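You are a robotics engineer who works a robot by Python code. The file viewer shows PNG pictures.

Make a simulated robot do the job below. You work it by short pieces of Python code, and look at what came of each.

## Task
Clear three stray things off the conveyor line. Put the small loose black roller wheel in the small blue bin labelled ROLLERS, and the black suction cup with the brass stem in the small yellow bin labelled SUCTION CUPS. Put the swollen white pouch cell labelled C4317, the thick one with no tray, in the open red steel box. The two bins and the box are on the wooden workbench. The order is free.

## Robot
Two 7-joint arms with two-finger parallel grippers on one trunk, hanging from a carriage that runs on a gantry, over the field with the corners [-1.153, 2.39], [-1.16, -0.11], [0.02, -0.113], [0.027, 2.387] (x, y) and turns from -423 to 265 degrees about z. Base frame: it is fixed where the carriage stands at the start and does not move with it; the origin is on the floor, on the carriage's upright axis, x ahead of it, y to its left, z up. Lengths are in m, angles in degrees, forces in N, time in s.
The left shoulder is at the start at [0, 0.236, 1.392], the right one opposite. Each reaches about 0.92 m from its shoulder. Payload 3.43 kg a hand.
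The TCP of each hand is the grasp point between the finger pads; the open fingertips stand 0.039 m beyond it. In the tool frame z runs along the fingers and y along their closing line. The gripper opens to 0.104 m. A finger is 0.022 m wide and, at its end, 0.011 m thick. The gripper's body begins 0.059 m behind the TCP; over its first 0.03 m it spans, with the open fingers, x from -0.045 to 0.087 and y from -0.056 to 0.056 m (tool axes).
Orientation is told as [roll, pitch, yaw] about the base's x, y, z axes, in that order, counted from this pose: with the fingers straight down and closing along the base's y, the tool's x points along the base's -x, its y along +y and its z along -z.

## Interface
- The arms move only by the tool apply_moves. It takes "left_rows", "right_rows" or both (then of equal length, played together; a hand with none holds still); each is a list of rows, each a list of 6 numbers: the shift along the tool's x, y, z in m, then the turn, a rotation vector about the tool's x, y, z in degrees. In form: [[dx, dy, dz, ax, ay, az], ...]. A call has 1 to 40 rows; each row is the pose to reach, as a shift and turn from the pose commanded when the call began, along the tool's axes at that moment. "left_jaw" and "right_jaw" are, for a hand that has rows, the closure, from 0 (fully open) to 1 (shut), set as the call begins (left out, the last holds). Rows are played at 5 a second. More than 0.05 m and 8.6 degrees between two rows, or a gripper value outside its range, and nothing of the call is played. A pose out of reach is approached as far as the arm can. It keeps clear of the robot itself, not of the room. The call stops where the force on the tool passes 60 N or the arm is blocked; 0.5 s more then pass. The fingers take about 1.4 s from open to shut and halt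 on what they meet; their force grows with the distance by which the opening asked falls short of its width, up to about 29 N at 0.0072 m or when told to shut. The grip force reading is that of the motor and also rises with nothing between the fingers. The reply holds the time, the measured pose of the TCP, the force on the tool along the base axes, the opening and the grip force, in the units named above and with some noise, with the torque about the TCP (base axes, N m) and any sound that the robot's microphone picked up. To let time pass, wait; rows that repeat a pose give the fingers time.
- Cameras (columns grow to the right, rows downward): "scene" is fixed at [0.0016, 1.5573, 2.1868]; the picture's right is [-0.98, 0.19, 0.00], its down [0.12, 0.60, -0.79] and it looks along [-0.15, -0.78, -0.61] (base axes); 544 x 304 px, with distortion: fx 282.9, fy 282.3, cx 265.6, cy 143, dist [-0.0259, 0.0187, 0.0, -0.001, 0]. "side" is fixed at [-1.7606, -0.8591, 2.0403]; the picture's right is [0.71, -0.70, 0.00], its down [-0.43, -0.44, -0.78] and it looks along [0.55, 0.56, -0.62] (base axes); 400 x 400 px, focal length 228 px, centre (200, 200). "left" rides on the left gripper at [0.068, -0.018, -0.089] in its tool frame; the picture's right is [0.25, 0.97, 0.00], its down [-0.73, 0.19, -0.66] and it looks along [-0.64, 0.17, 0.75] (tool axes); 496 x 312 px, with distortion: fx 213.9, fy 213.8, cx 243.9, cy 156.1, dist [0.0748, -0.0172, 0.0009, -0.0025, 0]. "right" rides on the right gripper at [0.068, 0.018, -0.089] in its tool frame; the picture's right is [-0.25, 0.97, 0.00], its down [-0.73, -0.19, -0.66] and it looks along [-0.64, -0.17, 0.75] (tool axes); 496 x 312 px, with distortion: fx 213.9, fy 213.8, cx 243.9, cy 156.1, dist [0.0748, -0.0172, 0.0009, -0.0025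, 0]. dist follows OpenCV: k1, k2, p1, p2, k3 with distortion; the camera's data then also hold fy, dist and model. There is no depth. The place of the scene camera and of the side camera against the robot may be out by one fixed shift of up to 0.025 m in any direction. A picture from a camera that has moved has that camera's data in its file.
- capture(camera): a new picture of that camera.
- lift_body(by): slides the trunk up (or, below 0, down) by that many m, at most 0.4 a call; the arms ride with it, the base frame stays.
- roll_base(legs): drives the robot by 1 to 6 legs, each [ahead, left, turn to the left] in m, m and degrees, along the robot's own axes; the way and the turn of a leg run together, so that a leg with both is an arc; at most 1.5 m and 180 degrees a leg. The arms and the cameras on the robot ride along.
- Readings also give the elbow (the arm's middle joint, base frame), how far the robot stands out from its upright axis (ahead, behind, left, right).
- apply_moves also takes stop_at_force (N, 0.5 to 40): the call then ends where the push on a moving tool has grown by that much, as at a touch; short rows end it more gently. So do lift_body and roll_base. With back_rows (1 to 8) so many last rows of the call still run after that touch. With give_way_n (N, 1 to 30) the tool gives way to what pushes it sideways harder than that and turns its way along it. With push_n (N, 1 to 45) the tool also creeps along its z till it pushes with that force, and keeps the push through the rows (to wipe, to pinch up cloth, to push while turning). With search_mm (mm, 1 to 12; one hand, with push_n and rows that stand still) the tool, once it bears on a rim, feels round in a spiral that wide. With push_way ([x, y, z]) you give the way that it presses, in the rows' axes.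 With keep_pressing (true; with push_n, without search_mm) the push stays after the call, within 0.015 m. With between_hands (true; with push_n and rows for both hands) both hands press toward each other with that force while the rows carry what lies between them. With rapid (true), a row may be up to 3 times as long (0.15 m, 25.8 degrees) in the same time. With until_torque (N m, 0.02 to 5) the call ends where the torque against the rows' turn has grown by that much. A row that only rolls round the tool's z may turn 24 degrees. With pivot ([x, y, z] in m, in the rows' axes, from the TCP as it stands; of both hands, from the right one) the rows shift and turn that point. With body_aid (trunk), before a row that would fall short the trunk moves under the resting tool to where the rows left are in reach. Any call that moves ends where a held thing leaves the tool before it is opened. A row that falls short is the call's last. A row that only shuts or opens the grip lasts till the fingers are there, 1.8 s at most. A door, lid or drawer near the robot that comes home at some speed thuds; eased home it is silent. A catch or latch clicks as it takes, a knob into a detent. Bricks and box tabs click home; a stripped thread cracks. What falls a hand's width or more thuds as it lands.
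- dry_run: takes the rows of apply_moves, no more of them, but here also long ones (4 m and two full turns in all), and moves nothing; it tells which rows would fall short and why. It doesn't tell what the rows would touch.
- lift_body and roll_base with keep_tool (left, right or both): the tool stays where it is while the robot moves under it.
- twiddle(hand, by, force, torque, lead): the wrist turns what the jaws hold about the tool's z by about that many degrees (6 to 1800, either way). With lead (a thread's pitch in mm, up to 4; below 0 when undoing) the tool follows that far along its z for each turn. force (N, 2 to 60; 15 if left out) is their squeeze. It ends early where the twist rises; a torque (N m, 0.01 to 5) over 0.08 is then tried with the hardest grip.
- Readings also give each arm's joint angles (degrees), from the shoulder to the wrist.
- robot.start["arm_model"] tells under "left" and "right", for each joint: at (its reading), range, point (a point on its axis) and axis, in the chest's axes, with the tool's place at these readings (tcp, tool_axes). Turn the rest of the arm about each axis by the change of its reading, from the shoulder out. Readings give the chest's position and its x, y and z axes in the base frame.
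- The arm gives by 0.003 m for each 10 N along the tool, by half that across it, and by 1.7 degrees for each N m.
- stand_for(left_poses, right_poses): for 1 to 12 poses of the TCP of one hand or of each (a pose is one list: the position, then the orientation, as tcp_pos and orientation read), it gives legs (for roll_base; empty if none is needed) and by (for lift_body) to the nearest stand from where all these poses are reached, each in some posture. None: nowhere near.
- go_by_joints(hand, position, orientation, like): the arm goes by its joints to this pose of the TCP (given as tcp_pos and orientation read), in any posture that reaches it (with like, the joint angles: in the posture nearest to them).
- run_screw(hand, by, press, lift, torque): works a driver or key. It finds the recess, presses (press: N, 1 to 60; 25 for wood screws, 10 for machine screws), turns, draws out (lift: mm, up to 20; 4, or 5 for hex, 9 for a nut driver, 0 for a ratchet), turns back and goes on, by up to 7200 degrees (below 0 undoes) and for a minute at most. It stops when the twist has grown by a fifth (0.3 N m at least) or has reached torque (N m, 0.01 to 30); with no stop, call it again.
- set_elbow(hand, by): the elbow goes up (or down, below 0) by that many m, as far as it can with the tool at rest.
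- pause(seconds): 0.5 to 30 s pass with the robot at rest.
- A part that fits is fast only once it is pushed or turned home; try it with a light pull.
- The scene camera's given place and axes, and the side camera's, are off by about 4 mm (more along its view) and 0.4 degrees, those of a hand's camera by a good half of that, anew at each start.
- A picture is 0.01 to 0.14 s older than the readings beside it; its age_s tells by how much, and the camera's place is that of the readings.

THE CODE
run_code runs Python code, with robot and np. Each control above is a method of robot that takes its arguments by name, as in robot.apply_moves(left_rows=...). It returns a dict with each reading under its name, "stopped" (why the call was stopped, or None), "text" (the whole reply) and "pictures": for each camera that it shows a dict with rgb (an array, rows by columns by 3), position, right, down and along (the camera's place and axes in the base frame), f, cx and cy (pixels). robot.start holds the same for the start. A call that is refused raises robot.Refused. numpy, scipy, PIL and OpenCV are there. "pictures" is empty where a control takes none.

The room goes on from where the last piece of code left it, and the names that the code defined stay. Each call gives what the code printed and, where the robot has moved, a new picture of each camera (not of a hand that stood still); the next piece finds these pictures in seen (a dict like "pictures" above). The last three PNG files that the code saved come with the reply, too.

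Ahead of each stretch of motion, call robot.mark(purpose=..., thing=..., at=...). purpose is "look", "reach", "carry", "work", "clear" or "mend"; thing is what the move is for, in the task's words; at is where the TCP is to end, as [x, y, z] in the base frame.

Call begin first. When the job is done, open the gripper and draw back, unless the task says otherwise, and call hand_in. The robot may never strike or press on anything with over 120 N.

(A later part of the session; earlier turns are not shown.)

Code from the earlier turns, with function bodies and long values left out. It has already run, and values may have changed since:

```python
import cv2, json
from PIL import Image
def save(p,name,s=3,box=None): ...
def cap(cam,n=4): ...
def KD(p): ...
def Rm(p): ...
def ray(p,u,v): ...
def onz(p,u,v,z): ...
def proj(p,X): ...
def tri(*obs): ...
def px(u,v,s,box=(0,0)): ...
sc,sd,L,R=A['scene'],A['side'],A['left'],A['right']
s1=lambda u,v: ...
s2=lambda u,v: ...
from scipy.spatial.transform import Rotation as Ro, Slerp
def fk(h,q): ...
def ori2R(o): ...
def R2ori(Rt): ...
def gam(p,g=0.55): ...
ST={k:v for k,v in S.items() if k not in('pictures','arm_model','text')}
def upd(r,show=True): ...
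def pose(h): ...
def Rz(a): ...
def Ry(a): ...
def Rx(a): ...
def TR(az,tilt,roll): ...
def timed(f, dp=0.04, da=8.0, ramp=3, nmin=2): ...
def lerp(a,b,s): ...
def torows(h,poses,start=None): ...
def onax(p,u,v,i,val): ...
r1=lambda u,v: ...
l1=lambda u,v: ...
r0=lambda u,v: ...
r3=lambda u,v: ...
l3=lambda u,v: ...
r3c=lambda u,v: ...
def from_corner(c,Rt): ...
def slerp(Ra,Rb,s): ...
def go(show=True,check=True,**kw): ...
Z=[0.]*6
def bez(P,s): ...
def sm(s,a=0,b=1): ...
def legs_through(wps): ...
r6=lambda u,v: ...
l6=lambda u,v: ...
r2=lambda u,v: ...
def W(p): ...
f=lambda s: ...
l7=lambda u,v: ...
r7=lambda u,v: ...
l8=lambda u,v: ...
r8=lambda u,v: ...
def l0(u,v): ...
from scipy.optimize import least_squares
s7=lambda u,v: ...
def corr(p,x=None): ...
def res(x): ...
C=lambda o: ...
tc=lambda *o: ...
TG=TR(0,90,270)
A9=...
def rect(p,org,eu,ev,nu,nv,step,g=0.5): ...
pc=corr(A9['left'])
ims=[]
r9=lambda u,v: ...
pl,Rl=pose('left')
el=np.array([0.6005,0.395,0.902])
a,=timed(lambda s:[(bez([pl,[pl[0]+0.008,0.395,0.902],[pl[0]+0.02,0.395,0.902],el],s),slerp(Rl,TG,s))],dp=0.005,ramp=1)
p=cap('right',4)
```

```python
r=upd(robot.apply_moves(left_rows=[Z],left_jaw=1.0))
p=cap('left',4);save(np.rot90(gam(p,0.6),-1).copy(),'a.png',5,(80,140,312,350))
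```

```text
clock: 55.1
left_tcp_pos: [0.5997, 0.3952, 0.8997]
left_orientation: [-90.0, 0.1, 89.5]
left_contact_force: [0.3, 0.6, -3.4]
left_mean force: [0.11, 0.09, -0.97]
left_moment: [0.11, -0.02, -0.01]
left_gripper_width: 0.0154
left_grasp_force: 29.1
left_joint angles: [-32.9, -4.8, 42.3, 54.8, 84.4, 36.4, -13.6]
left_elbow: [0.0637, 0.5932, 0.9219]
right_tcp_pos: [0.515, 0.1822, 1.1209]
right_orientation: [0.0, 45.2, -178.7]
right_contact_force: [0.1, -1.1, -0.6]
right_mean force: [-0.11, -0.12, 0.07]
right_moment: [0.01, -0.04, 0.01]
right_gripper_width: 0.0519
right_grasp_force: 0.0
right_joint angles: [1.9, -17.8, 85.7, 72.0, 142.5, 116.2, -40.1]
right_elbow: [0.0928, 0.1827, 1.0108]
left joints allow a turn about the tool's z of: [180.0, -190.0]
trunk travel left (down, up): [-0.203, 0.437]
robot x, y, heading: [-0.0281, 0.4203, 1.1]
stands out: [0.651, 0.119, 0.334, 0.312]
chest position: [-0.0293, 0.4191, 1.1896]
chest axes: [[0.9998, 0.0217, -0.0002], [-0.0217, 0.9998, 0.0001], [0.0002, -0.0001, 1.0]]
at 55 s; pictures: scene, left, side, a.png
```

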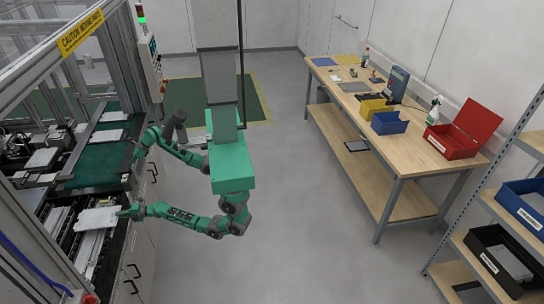

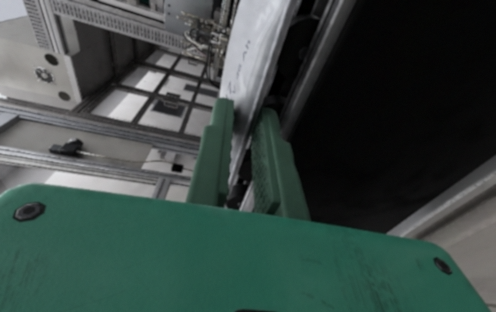

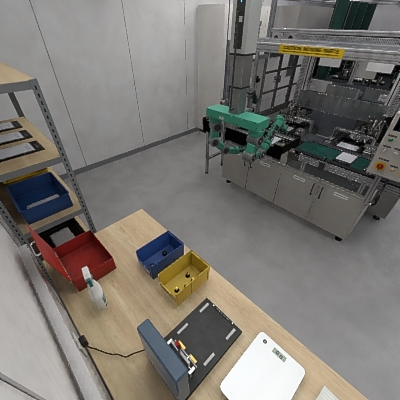

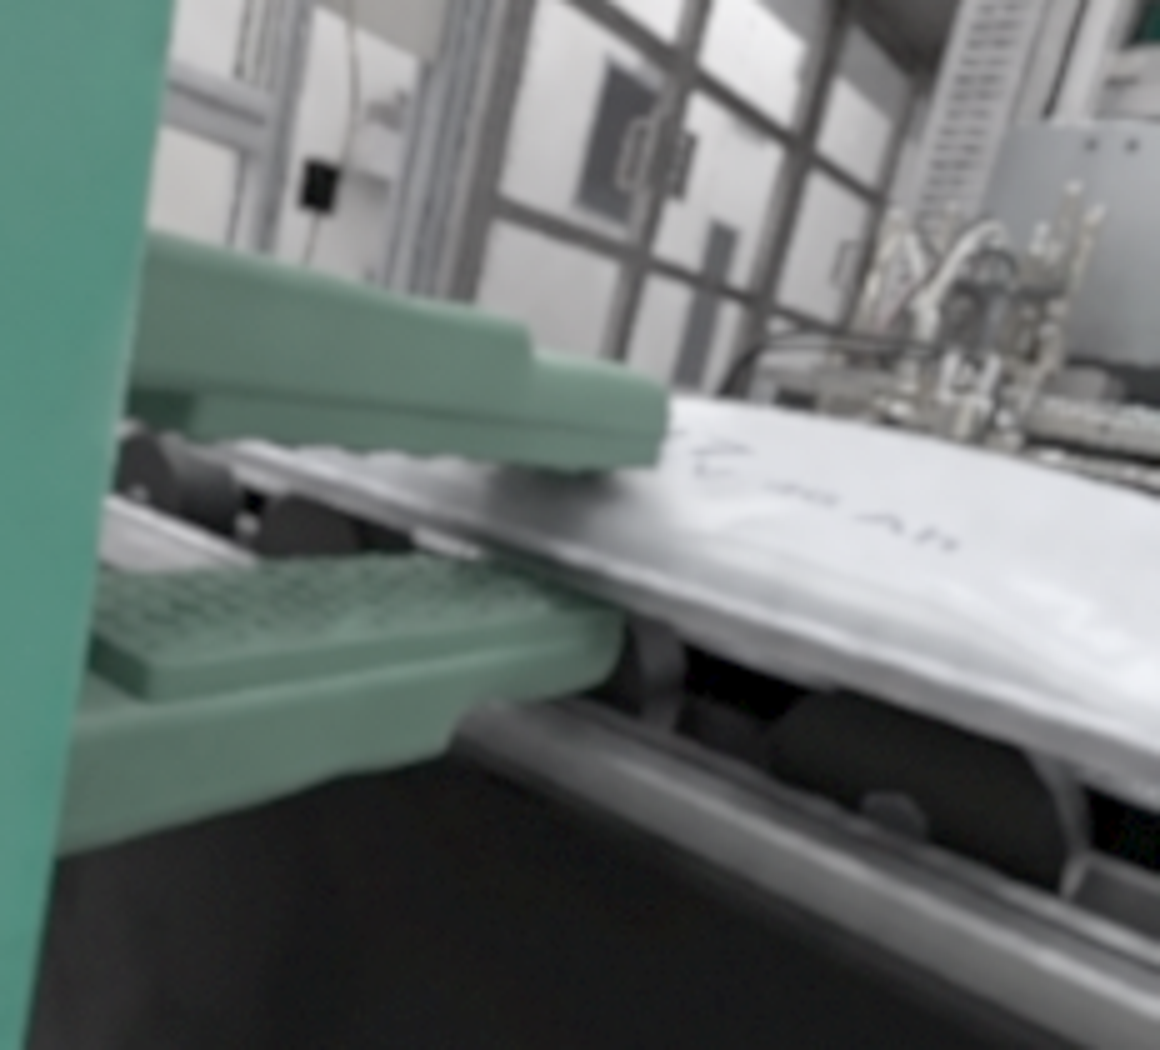

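```python
pl,Rl=pose('left');el=pl+[-0.028,0,0]
a,=timed(lambda s:[(lerp(pl,el,s),Rl)],dp=0.008,ramp=2)
robot.mark(purpose='work',thing='swollen white pouch cell C4317',at=el.tolist())
r=go(left_rows=torows('left',a))
p=cap('right',4);p['name']='right';save(gam(p,0.6),'b.png',5,(0,0,270,250))
```

```text
clock: 56.7
left_tcp_pos: [0.5705, 0.3945, 0.9011]
left_orientation: [-89.9, 0.4, 89.6]
left_contact_force: [0.1, -0.5, -3.4]
left_moment: [0.14, 0.07, -0.02]
left_gripper_width: 0.0149
left_grasp_force: 28.8
left_joint angles: [-34.8, -11.1, 45.1, 59.3, 85.4, 38.6, -15.9]
left_elbow: [0.0424, 0.6047, 0.9185]
right_tcp_pos: [0.515, 0.1821, 1.1209]
right_orientation: [0.0, 45.2, -178.7]
right_contact_force: [0.2, 0.0, 0.4]
right_moment: [0.02, 0.01, 0.0]
right_gripper_width: 0.0519
right_grasp_force: 0.0
right_joint angles: [1.9, -17.8, 85.6, 72.0, 142.5, 116.2, -40.1]
right_elbow: [0.0928, 0.1827, 1.0108]
left joints allow a turn about the tool's z of: [180.0, -200.0]
trunk travel left (down, up): [-0.203, 0.437]
robot x, y, heading: [-0.0281, 0.4203, 1.1]
stands out: [0.622, 0.119, 0.338, 0.312]
chest position: [-0.0293, 0.4191, 1.1896]
chest axes: [[0.9998, 0.0217, -0.0002], [-0.0217, 0.9998, 0.0], [0.0002, 0.0, 1.0]]
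at 57 s; pictures: scene, left, side, b.png
```

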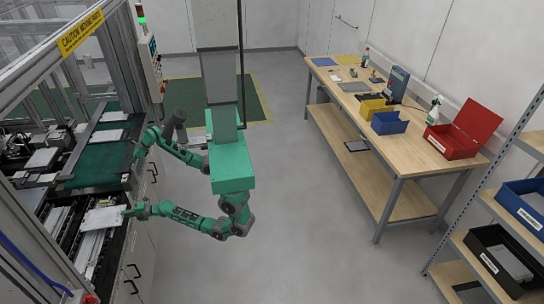

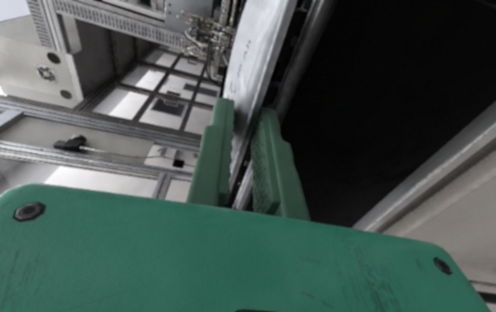

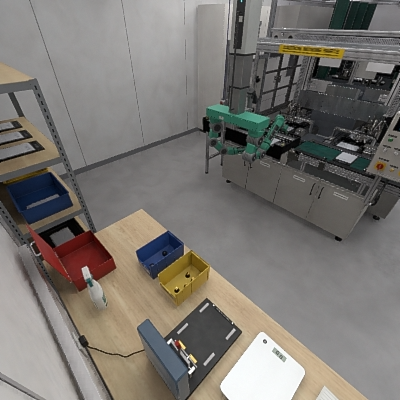

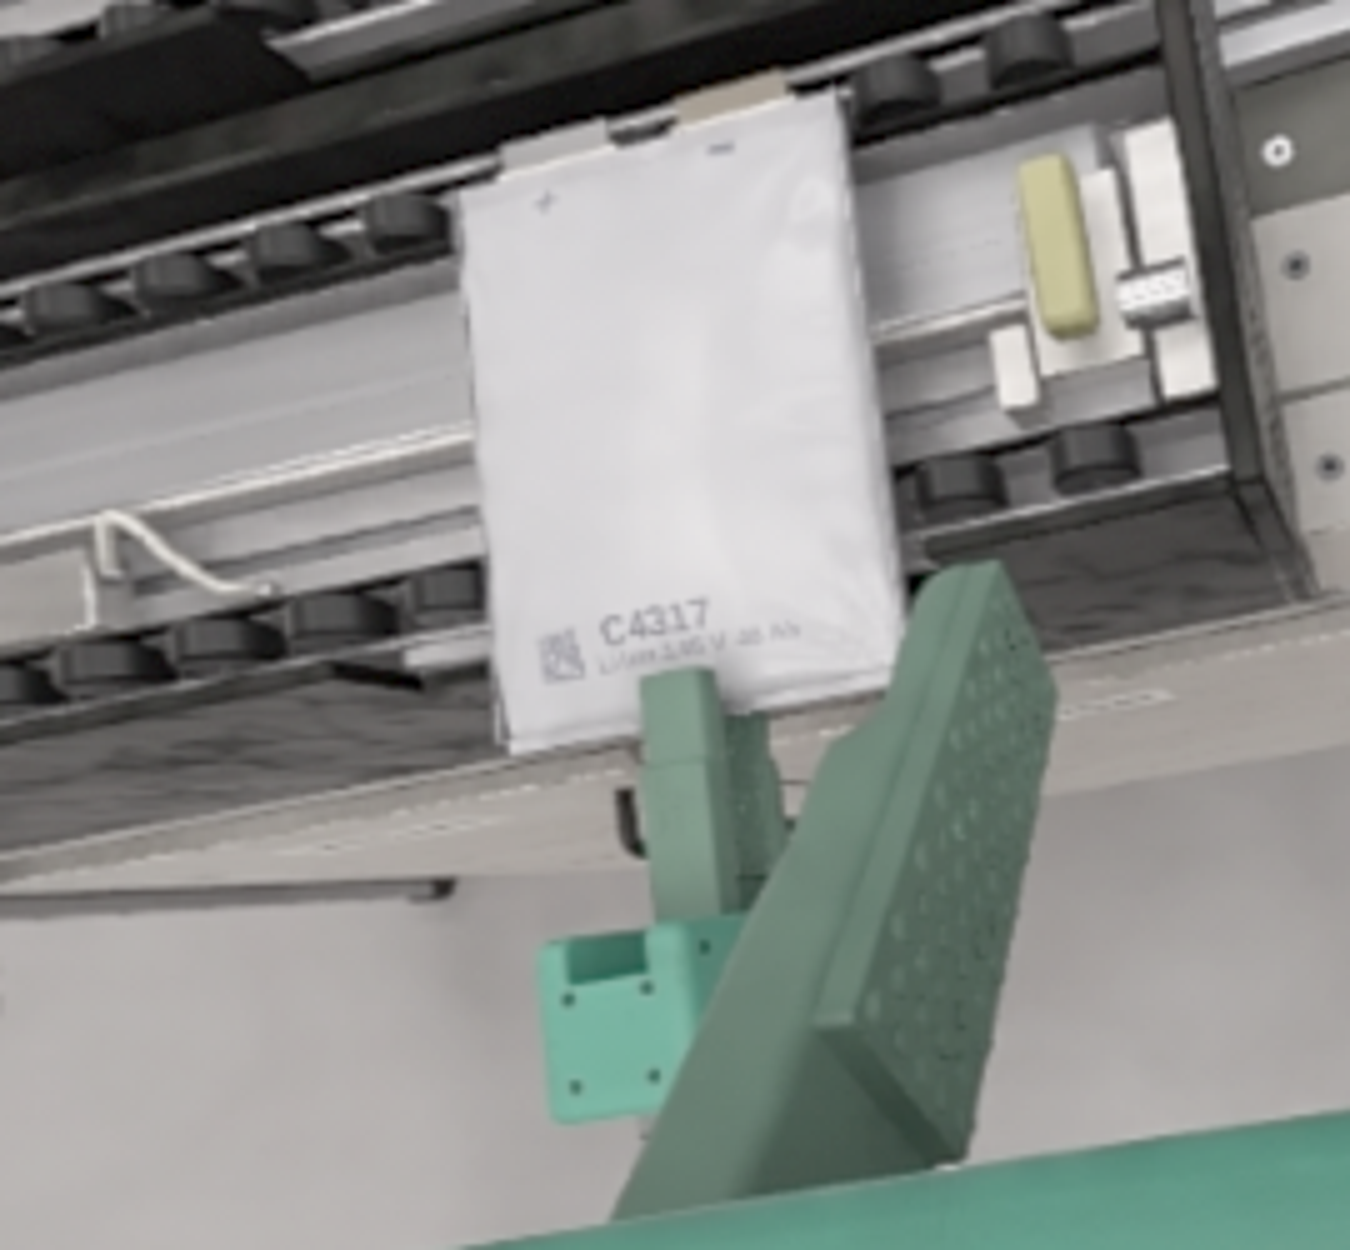

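```python
robot.mark(purpose='reach',thing='swollen white pouch cell C4317',at=[0.5995,0.3945,0.902])
upd(robot.apply_moves(left_rows=[Z],left_jaw=0.67),False)
pl,Rl=pose('left');print(pl,ST['left_gripper_width'],ST['left_contact_force']);el=np.array([0.5995,pl[1]+0.001,pl[2]])
a,=timed(lambda s:[(lerp(pl,el,s),Rl)],dp=0.005,ramp=1)
r=go(False,check=False,left_rows=torows('left',a),stop_at_force=3);print(r['stopped'],ST['left_tcp_pos'])
if ST['left_tcp_pos'][0]>0.596:
    r=upd(robot.apply_moves(left_rows=[Z],left_jaw=1.0))
A10={c:dict(cap(c,4),name=c) for c in ['left','right']}
save(np.rot90(gam(A10['left'],0.6),-1).copy(),'a.png',5,(80,140,312,350));save(gam(A10['right'],0.6),'b.png',5,(0,0,270,250))
```

```text
[0.5717 0.3953 0.9032] 0.0343 [0.9, 0.4, -0.2]
None [0.6018, 0.3962, 0.9011]
clock: 60.6
left_tcp_pos: [0.6021, 0.3961, 0.9016]
left_orientation: [-89.9, 0.2, 89.4]
left_contact_force: [-0.9, 0.0, 1.0]
left_mean force: [0.16, -0.22, 0.21]
left_moment: [0.02, -0.03, 0.03]
left_gripper_width: 0.0203
left_grasp_force: 28.7
left_joint angles: [-32.8, -4.9, 42.7, 54.7, 85.0, 36.2, -14.1]
left_elbow: [0.0652, 0.596, 0.9235]
right_tcp_pos: [0.5153, 0.1821, 1.121]
right_orientation: [0.0, 45.2, -178.7]
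right_contact_force: [-0.7, -0.5, -0.3]
right_mean force: [-0.12, 0.08, 0.02]
right_moment: [0.02, 0.0, -0.02]
right_gripper_width: 0.0519
right_grasp_force: 0.1
right_joint angles: [1.9, -17.8, 85.6, 72.0, 142.5, 116.2, -40.0]
right_elbow: [0.0905, 0.1794, 1.0085]
left joints allow a turn about the tool's z of: [180.0, -190.0]
trunk travel left (down, up): [-0.203, 0.437]
robot x, y, heading: [-0.0281, 0.4203, 1.1]
stands out: [0.653, 0.119, 0.334, 0.312]
chest position: [-0.029, 0.4191, 1.1897]
chest axes: [[0.9998, 0.0217, 0.0001], [-0.0217, 0.9998, 0.0], [-0.0001, 0.0, 1.0]]
at 61 s; pictures: scene, left, side, a.png, b.png
```

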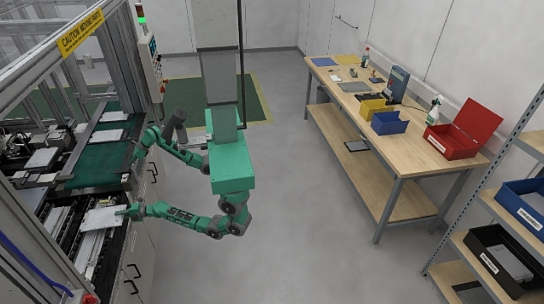

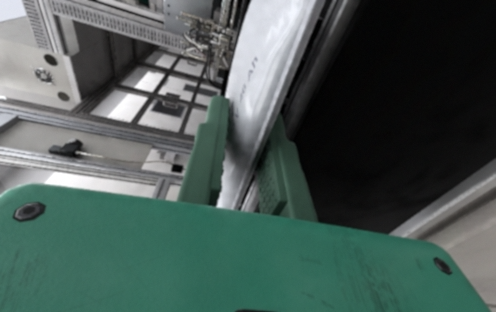

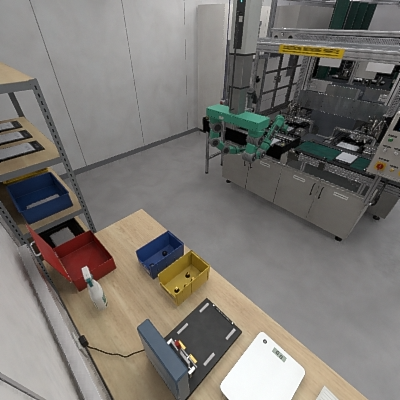

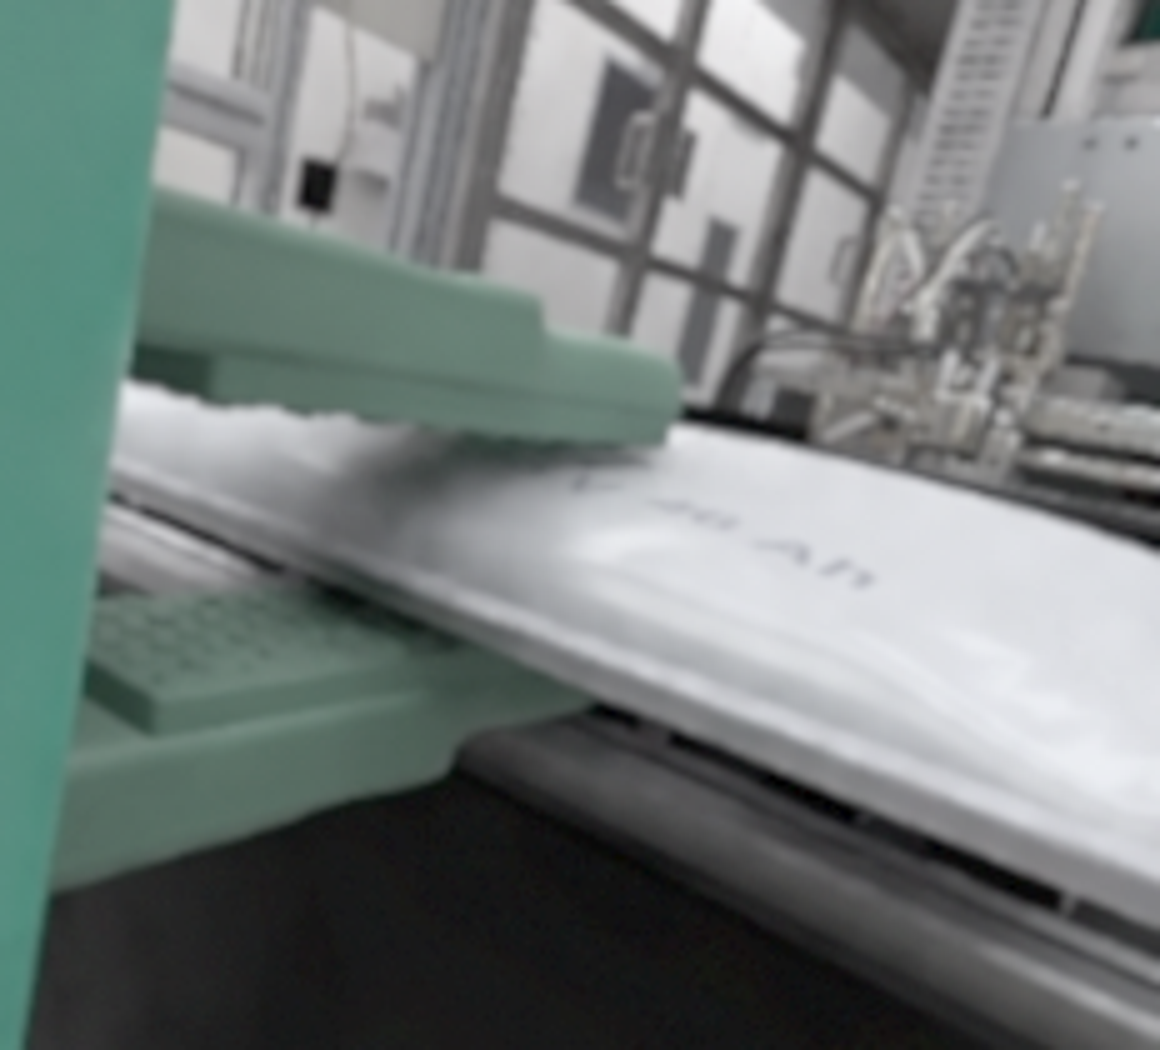

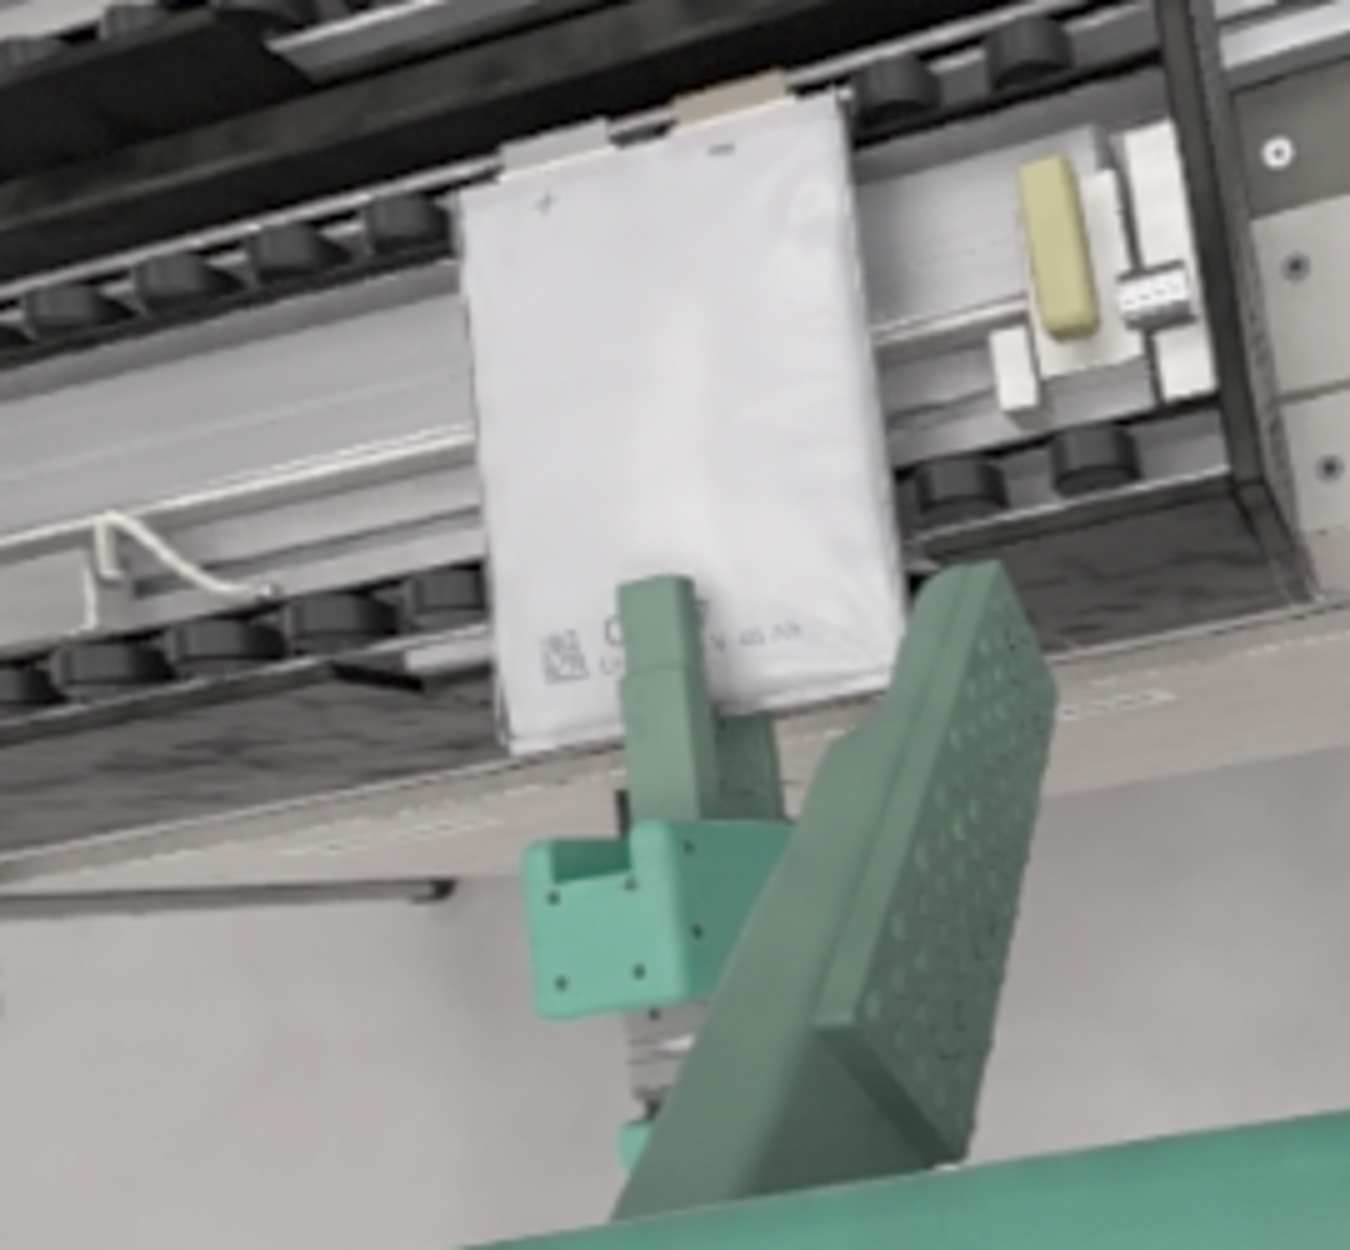

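```python
pl,Rl=pose('left');G0=(pl.copy(),Rl.copy());el=pl+[0.0,0,0.07]
a,=timed(lambda s:[(lerp(pl,el,s),Rl)],dp=0.012,ramp=3)
robot.mark(purpose='carry',thing='swollen white pouch cell C4317',at=el.tolist())
r=go(left_rows=torows('left',a))
A11={c:dict(cap(c,4),name=c) for c in ['left','right','scene','side']}
save(np.rot90(gam(A11['left'],0.6),-1).copy(),'a.png',5,(80,140,312,350));save(gam(A11['right'],0.6),'b.png',5,(0,0,270,250))
```

```text
clock: 63.5
left_tcp_pos: [0.6003, 0.3962, 0.9709]
left_orientation: [-89.8, 0.2, 89.8]
left_contact_force: [0.9, 0.2, -5.5]
left_moment: [0.0, 0.63, -0.01]
left_gripper_width: 0.0203
left_grasp_force: 29.2
left_joint angles: [-32.9, -8.9, 53.5, 55.7, 96.6, 38.4, -28.9]
left_elbow: [0.0643, 0.5959, 0.9426]
right_tcp_pos: [0.5146, 0.1821, 1.1207]
right_orientation: [0.0, 45.2, -178.7]
right_contact_force: [-0.3, 0.5, 0.3]
right_moment: [-0.03, 0.01, -0.01]
right_gripper_width: 0.0519
right_grasp_force: 0.0
right_joint angles: [1.9, -17.8, 85.6, 72.0, 142.5, 116.2, -40.0]
right_elbow: [0.0905, 0.1794, 1.0085]
left joints allow a turn about the tool's z of: [170.0, -210.0]
trunk travel left (down, up): [-0.203, 0.437]
robot x, y, heading: [-0.0281, 0.4203, 1.1]
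stands out: [0.652, 0.12, 0.334, 0.312]
chest position: [-0.0296, 0.4191, 1.1896]
chest axes: [[0.9998, 0.0217, -0.0005], [-0.0217, 0.9998, 0.0001], [0.0005, 0.0, 1.0]]
at 63 s; pictures: scene, left, side, a.png, b.png
```

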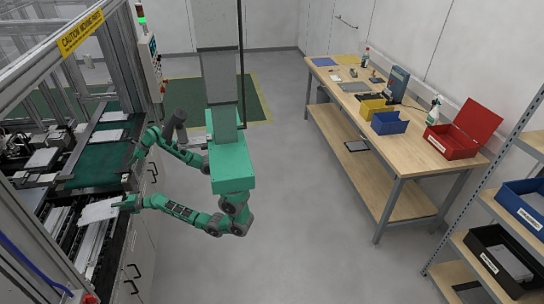

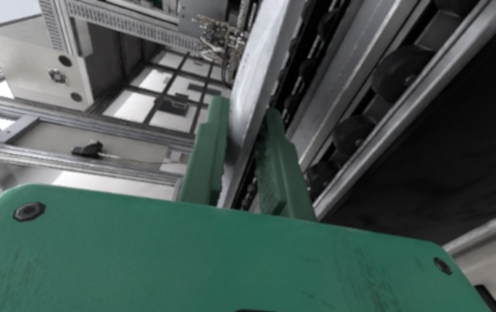

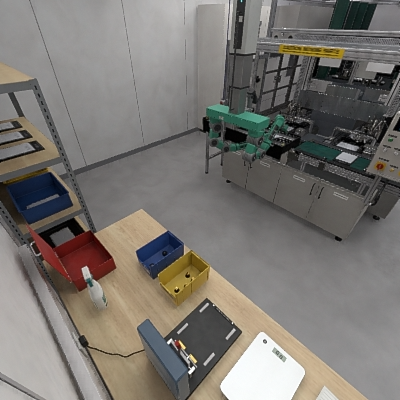

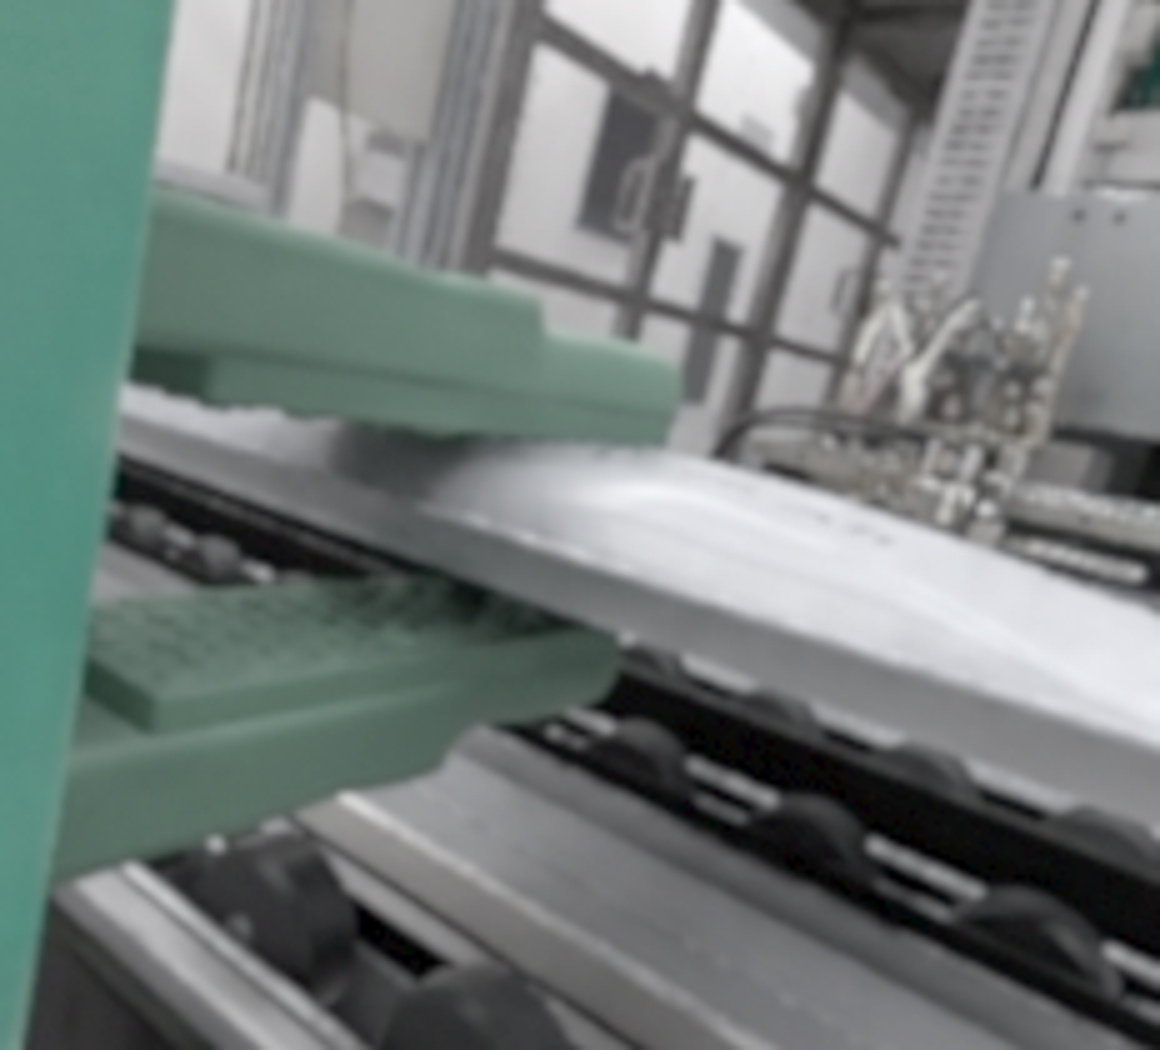

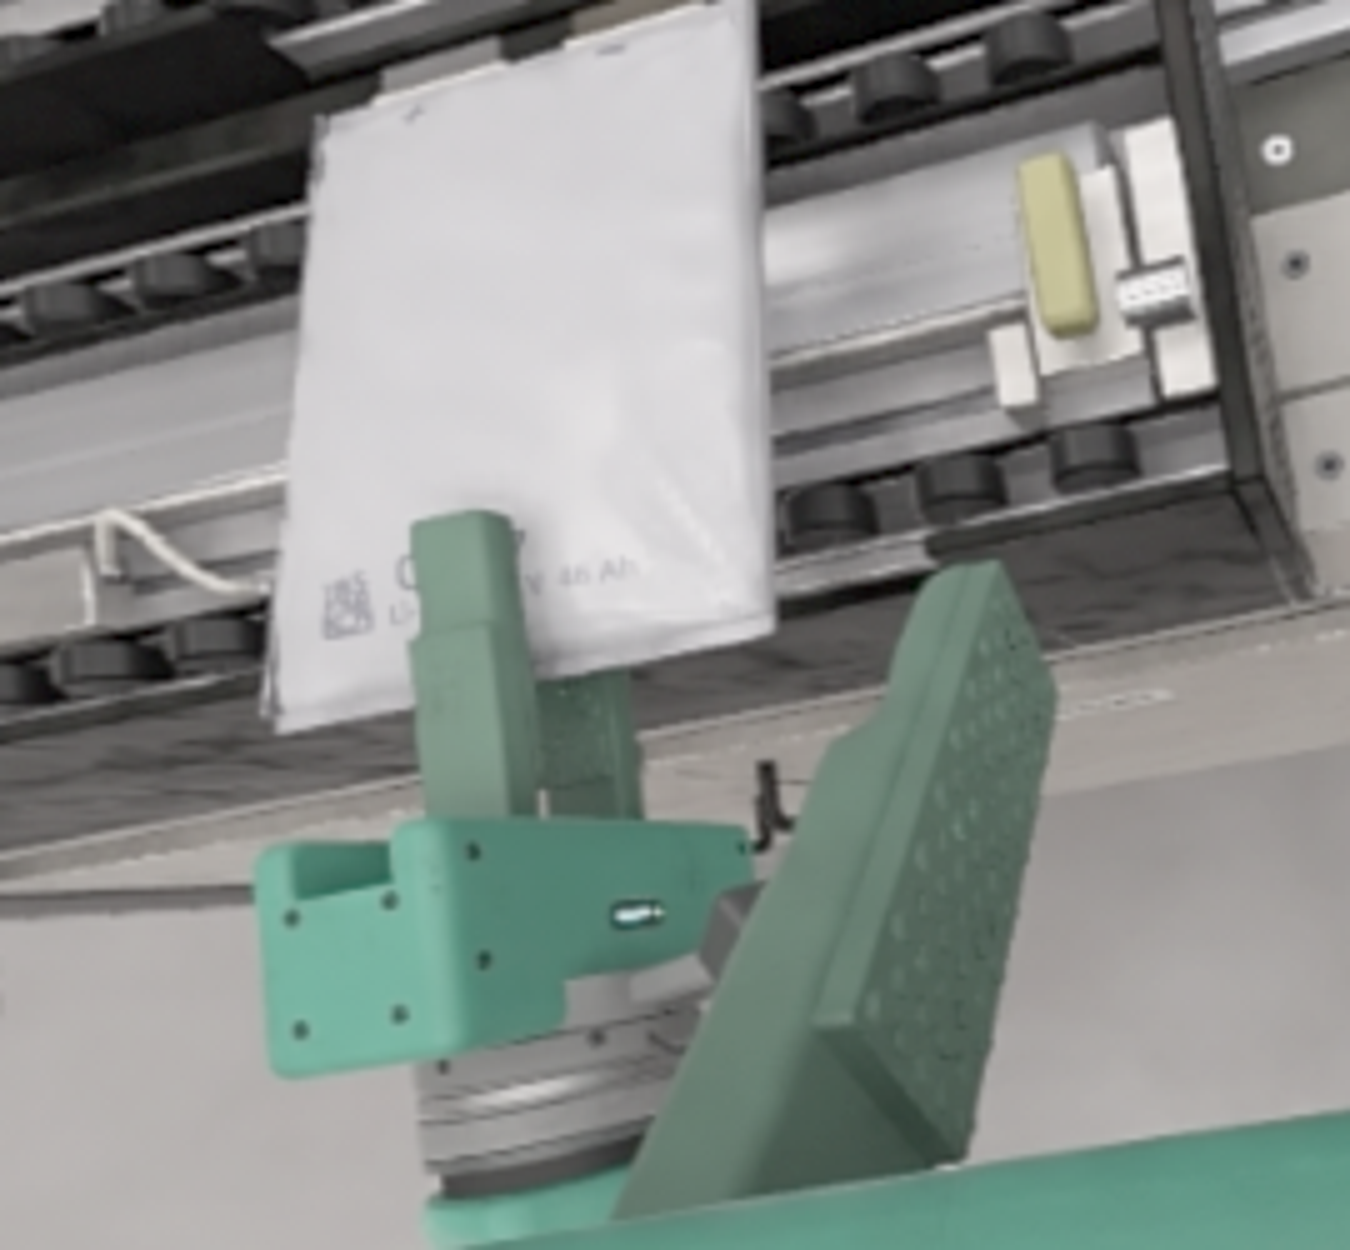

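```python
CM={'nl':(0,.075,.0055),'nr':(0,-.075,.0055),'fl':(.215,.075,.0055),'fr':(.215,-.075,.0055),'qr':(.0295,.046,.0145),'plus':(.193,.035,.016),'minus':(.195,-.034,.016)}
def cellfit(obs,x0):
    def f(x):
        Rc=Ro.from_euler('xyz',x[3:],degrees=True).as_matrix()
        return np.concatenate([proj(corr(p),x[:3]+Rc@CM[k])[0]-[u,v] for k,(p,u,v) in obs])
    s=least_squares(f,x0,x_scale=[.001]*3+[1]*3);return s.x,np.std(s.fun)
ra=lambda u,v:(A10['right'],*px(u,v,5));rb=lambda u,v:(A11['right'],*px(u,v,5))
print(cellfit([('nl',ra(510,755)),('fl',ra(464,188)),('fr',ra(836,86)),('qr',ra(563,656)),('plus',ra(545,203)),('minus',ra(721,150))],[.585,.394,.89,0,0,0]))
xc,e=cellfit([('nl',rb(275,733)),('nr',rb(776,632)),('fl',rb(328,118)),('qr',rb(348,605)),('plus',rb(415,114)),('minus',rb(612,50))],[.585,.394,.96,0,10,0]);print(xc,e)
print('valve',tc((sc,*px(270,897,3)),(sd,*px(152,303,7,(200,60)))))
print('rack',onz(corr(sc),*px(1272,822,3),0),tc((sc,*px(1432,580,3)),(sd,*px(250,628,3))),tc((sc,*px(1548,408,3)),(sd,*px(180,468,3))))
print('spray',tc(s1(795,120),s2(447,410)),tc(s1(725,355),s2(545,635)))
def outline(q1,rad,az):
    sh=np.array([0,.236,0]);w=sh+Rz(q1)@[rad,0,0];Rh=Rz(az);P=[]
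    for t in np.linspace(0,360,13): P.append(w+Rz(t)@[.085,0,0])
    for u_,v_ in [(.12,-.09),(.2,-.078),(.3,-.078),(.43,-.078),(.43,.078),(.2,.078)]: P.append(w+Rh@[u_,v_,0])
    P+= [np.array([.59,-.25+d,0]) for d in(-.06,.06)]
    return np.array(P)
def clear(P):
    rack=np.hypot(np.maximum(P[:,0]+1.45,0),np.maximum(0.64-P[:,1],0));post=np.hypot(np.maximum(0.44-P[:,0],0),np.maximum(1.0-P[:,1],0));return rack.min().round(3),post.min().round(3),P[:,0].min().round(3)
P=outline(-22,0.42,80)
for s in np.linspace(0,1,11):
    b=lerp([-0.028,0.42,0],[-0.94,0.48,0],s);print(s.round(1),clear(P@Rz(150*s).T+b))
```

```text
(array([ 0.582 ,  0.3964,  0.8886, -0.1812,  2.3367, -0.6172]), np.float64(0.3344438705155191))
[ 0.5813  0.3964  0.9646  0.6689 11.0118  0.227 ] 0.5523125558632346
valve (array([0.4703, 1.0342, 1.2323]), [0.0018, 0.0117])
rack [-1.4747  0.6656  0.    ] (array([-1.4806,  0.6539,  0.928 ]), [0.0017, 0.0014]) (array([-1.482 ,  0.6593,  1.3618]), [0.0061, 0.0048])
spray (array([-1.7046, -0.0999,  1.184 ]), [0.0169, 0.0034]) (array([-1.7217, -0.1128,  0.8984]), [0.0067, 0.0017])
0.0 (np.float64(1.732), np.float64(0.091), np.float64(0.276))
0.1 (np.float64(1.571), np.float64(0.163), np.float64(0.121))
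0.2 (np.float64(1.317), np.float64(0.349), np.float64(-0.133))
0.3 (np.float64(1.058), np.float64(0.338), np.float64(-0.392))
0.4 (np.float64(0.804), np.float64(0.335), np.float64(-0.646))
0.5 (np.float64(0.568), np.float64(0.476), np.float64(-0.882))
0.6 (np.float64(0.359), np.float64(0.705), np.float64(-1.091))
0.7 (np.float64(0.172), np.float64(0.96), np.float64(-1.278))
0.8 (np.float64(0.0), np.float64(1.224), np.float64(-1.451))
0.9 (np.float64(0.054), np.float64(1.487), np.float64(-1.577))
1.0 (np.float64(0.059), np.float64(1.717), np.float64(-1.653))
at 63 s; pictures: none, as the robot has not moved
```

```python
def simlegs(lg):
    x,y,h=ST['robot x, y, heading'];p=np.array([x,y,0.]);out=[]
    for a_,l_,t_ in lg:
        for i in range(8):
            p=p+Rz(h+t_/16)@[a_/8,l_/8,0];h+=t_/8;out.append((p.copy(),h))
    return out
WPS=[(-0.33,0.40,68),(-0.65,0.41,136),(-0.935,0.45,150)]
for p,h in simlegs(legs_through(WPS))[1::2]: print(p[:2],round(h),*clear(P@Rz(h).T+p))
pl,Rl=pose('left');w0=pl-0.2145*Rl[:,2];w1=W(np.array([0,.236,1.24])+Rz(-22)@[0.42,0,0])
def f(s):
    Rt=TR(81*sm(s,0.0,1)**0.9,90-4*s,270);w=bez([w0,lerp(w0,w1,0.35)+[0,0,0.08],w1],s);return [(w+0.2145*Rt[:,2],Rt)]
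a,=timed(f,dp=0.03,da=6,ramp=3);print(len(a),a[-1][0])
robot.mark(purpose='carry',thing='swollen white pouch cell C4317',at=a[-1][0].tolist())
r=go(left_rows=torows('left',a))
```

```text
[-0.1026  0.4492] 18 1.558 0.167 0.108
[-0.1822  0.4555] 35 1.294 0.334 -0.156
[-0.2603  0.4386] 51 1.03 0.286 -0.42
[-0.3303  0.4   ] 68 0.787 0.312 -0.663
[-0.4055  0.4388] 85 0.564 0.485 -0.886
[-0.4889  0.4539] 102 0.371 0.748 -1.079
[-0.573   0.4441] 119 0.187 1.028 -1.263
[-0.6506  0.41  ] 136 0.218 1.3 -1.379
[-0.7208  0.4265] 140 0.182 1.408 -1.449
[-0.7918  0.4387] 143 0.148 1.516 -1.518
[-0.8635  0.4465] 146 0.099 1.624 -1.584
[-0.9356  0.45  ] 150 0.068 1.72 -1.648
19 [0.3932 0.7178 1.225 ]
clock: 68.1
left_tcp_pos: [0.3914, 0.719, 1.2266]
left_orientation: [-85.8, 0.2, 170.7]
left_contact_force: [-0.1, -0.5, -7.0]
left_moment: [-0.55, 0.07, 0.01]
left_gripper_width: 0.0203
left_grasp_force: 28.9
left_joint angles: [-22.0, -15.4, 82.2, 67.0, 40.5, 126.2, -88.2]
left_elbow: [0.0784, 0.616, 1.0069]
right_tcp_pos: [0.5143, 0.1821, 1.1218]
right_orientation: [0.1, 45.1, -178.7]
right_contact_force: [0.2, 0.1, 0.7]
right_moment: [0.0, -0.01, -0.01]
right_gripper_width: 0.0519
right_grasp_force: 0.1
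right_joint angles: [1.9, -18.3, 85.2, 72.5, 142.8, 115.7, -39.7]
right_elbow: [0.0911, 0.1827, 1.0121]
left joints allow a turn about the tool's z of: [80.0, -270.0]
trunk travel left (down, up): [-0.203, 0.437]
robot x, y, heading: [-0.0281, 0.4203, 1.1]
stands out: [0.566, 0.123, 0.328, 0.313]
chest position: [-0.0287, 0.42, 1.1926]
chest axes: [[0.9998, 0.0217, -0.0005], [-0.0217, 0.9998, -0.0003], [0.0004, 0.0003, 1.0]]
at 68 s; pictures: scene, left, side
```

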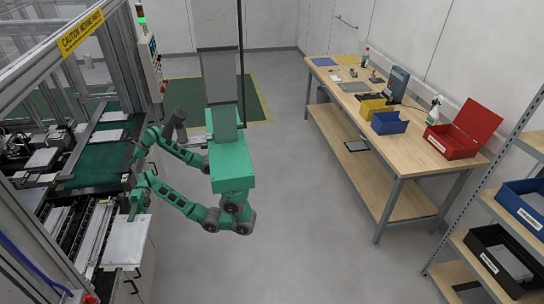

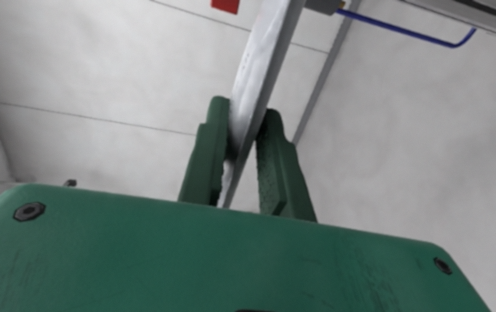

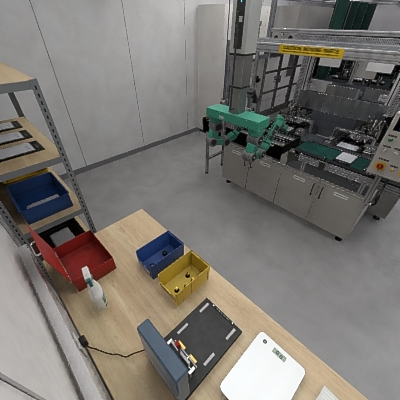

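```python
A12={c:dict(cap(c,6),name=c) for c in ['left','scene']}
save(np.rot90(gam(A12['left'],0.6),-1).copy(),'a.png',5,(80,140,312,350));save(gam(A12['scene'],0.7),'b.png',7,(50,160,200,304))
def simlegs(lg,n=20):
    x,y,h=ST['robot x, y, heading'];p=np.array([x,y,0.]);out=[]
    for a_,l_,t_ in lg:
        for i in range(n):
            p=p+Rz(h+t_/n/2)@[a_/n,l_/n,0];h+=t_/n;out.append((p.copy(),h))
    return out
for WPS in [[(-0.22,0.37,20),(-0.67,0.40,135),(-0.935,0.43,150)],[(-0.25,0.33,35),(-0.67,0.38,135),(-0.935,0.43,150)]]:
    c=np.array([clear(P@Rz(h).T+p) for p,h in simlegs(legs_through(WPS))]);print(c[:,0].reshape(3,-1).min(1),c[:,1].reshape(3,-1).min(1),c[:,2].min())
```

```text
[1.418 0.111 0.076] [0.053 0.28  1.329] -1.648
[1.221 0.127 0.077] [0.045 0.313 1.329] -1.648
at 68 s; pictures: a.png, b.png
```

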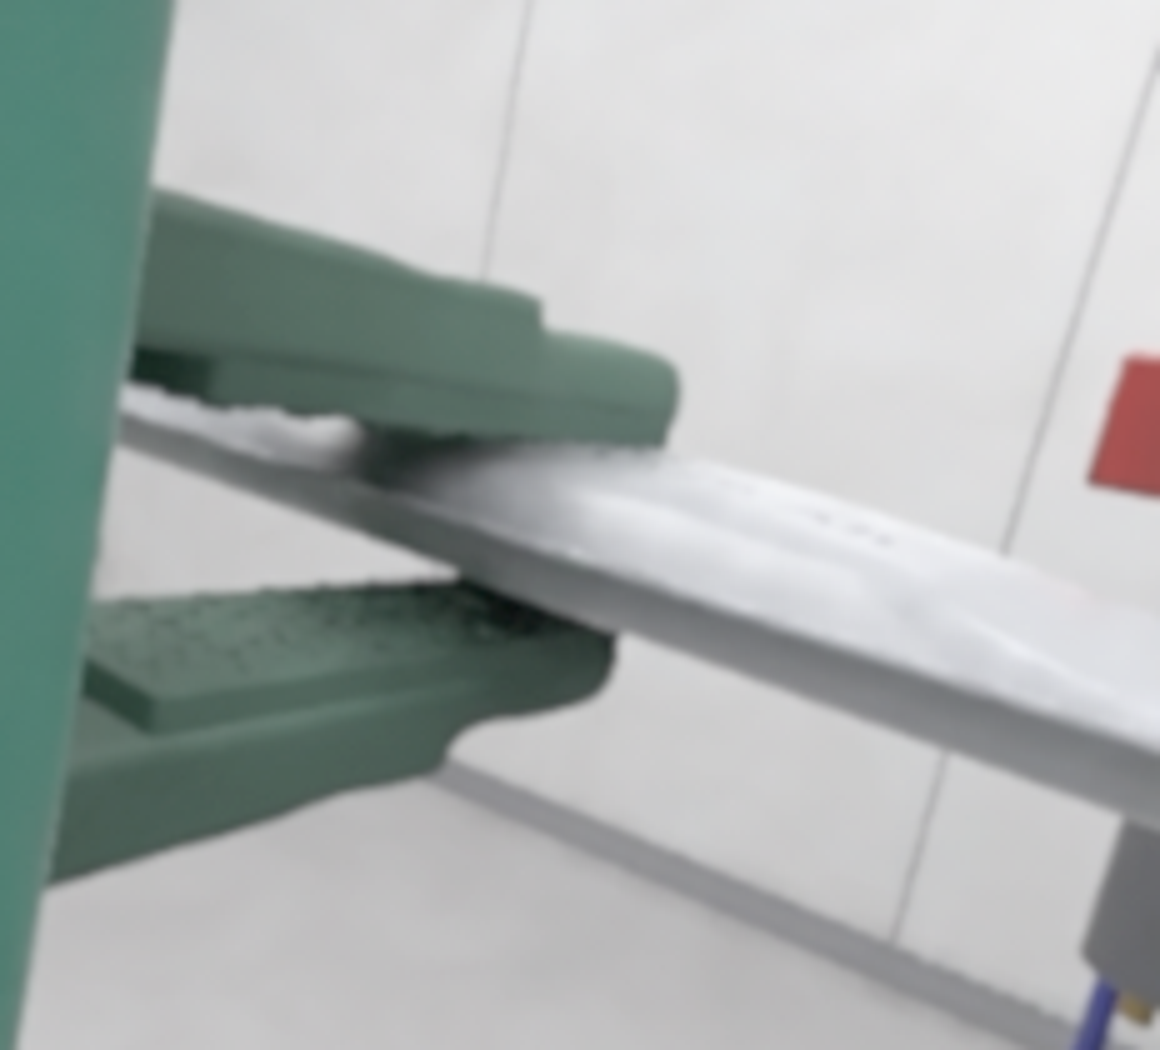

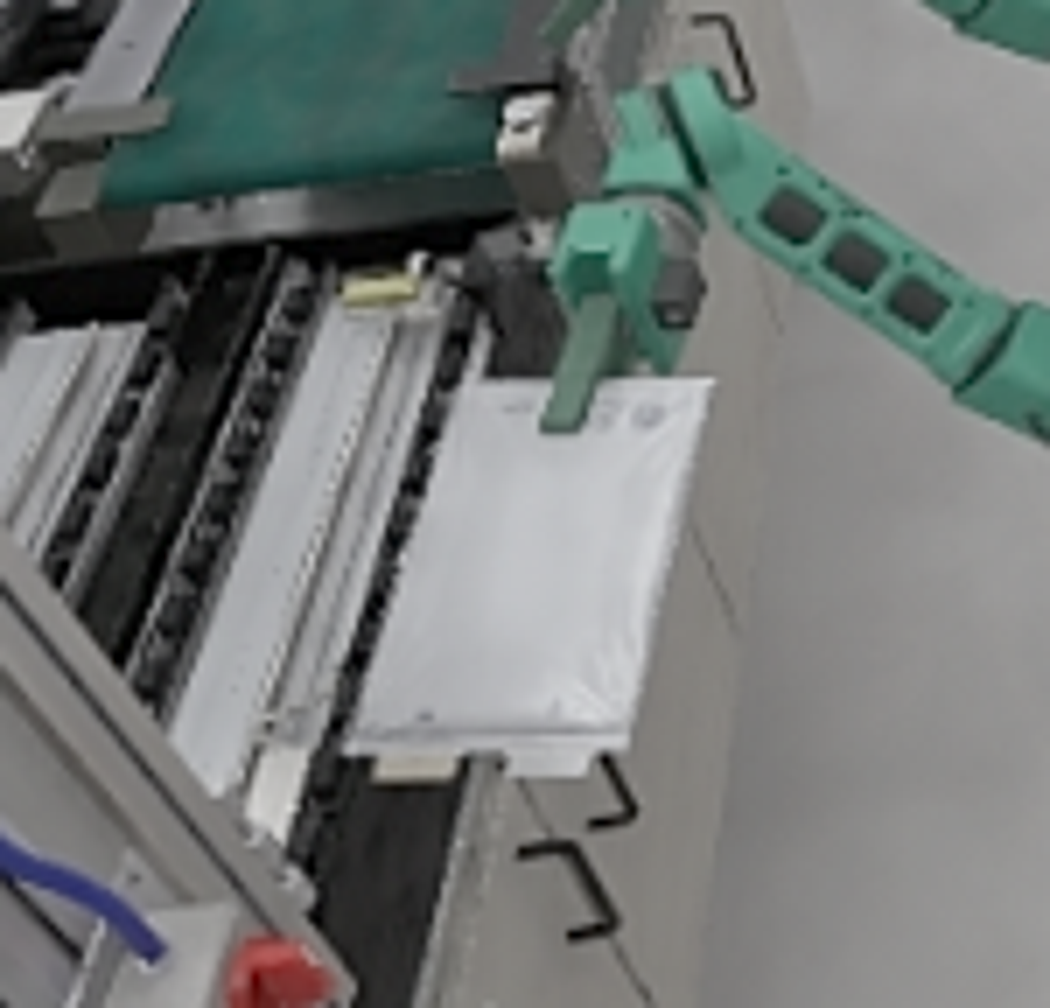

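```python
WPS=[(-0.20,0.36,14),(-0.66,0.38,135),(-0.94,0.43,150)]
lg=legs_through(WPS)
c=np.array([clear(P@Rz(h).T+p) for p,h in simlegs(lg)]);print(c[:,0].reshape(3,-1).min(1),c[:,1].reshape(3,-1).min(1))
x,y,h=ST['robot x, y, heading'];at=Rz(150-h)@(pose('left')[0]-[x,y,0])+[-0.94,0.43,0]
robot.mark(purpose='carry',thing='swollen white pouch cell C4317',at=at.tolist())
r=upd(robot.roll_base(legs=lg))
A13={c:dict(cap(c,6),name=c) for c in ['left','scene','side']}
save(np.rot90(gam(A13['left'],0.7),-1).copy(),'a.png',3);save(A13['scene'],'b.png',7,(350,60,530,200));save(A13['side'],'c.png',6,(0,130,200,320))
```

```text
[1.501 0.123 0.072] [0.064 0.276 1.32 ]
clock: 76.6
left_tcp_pos: [-1.447, 0.396, 1.2266]
left_orientation: [-85.9, 0.3, -41.1]
left_contact_force: [0.1, -0.7, -7.0]
left_moment: [0.44, -0.35, 0.0]
left_gripper_width: 0.0203
left_grasp_force: 28.5
left_joint angles: [-22.0, -15.5, 82.1, 67.1, 40.4, 126.2, -88.2]
left_elbow: [-1.1256, 0.3182, 1.0085]
right_tcp_pos: [-1.268, 0.9162, 1.1211]
right_orientation: [-0.1, 45.2, -30.7]
right_contact_force: [-0.4, 0.9, 0.6]
right_moment: [-0.03, -0.02, 0.01]
right_gripper_width: 0.0519
right_grasp_force: 0.0
right_joint angles: [1.9, -18.4, 85.2, 72.6, 142.8, 115.7, -39.7]
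right_elbow: [-0.9068, 0.6931, 1.0125]
trunk travel left (down, up): [-0.207, 0.433]
robot x, y, heading: [-0.9317, 0.4268, 149.2]
stands out: [0.567, 0.123, 0.328, 0.312]
chest position: [-0.9321, 0.4283, 1.1927]
chest axes: [[-0.8601, 0.51, 0.0], [-0.51, -0.8601, 0.0], [0.0, 0.0, 1.0]]
cut short: leg 2
at 77 s; pictures: scene, right, left, side, a.png, b.png, c.png
```

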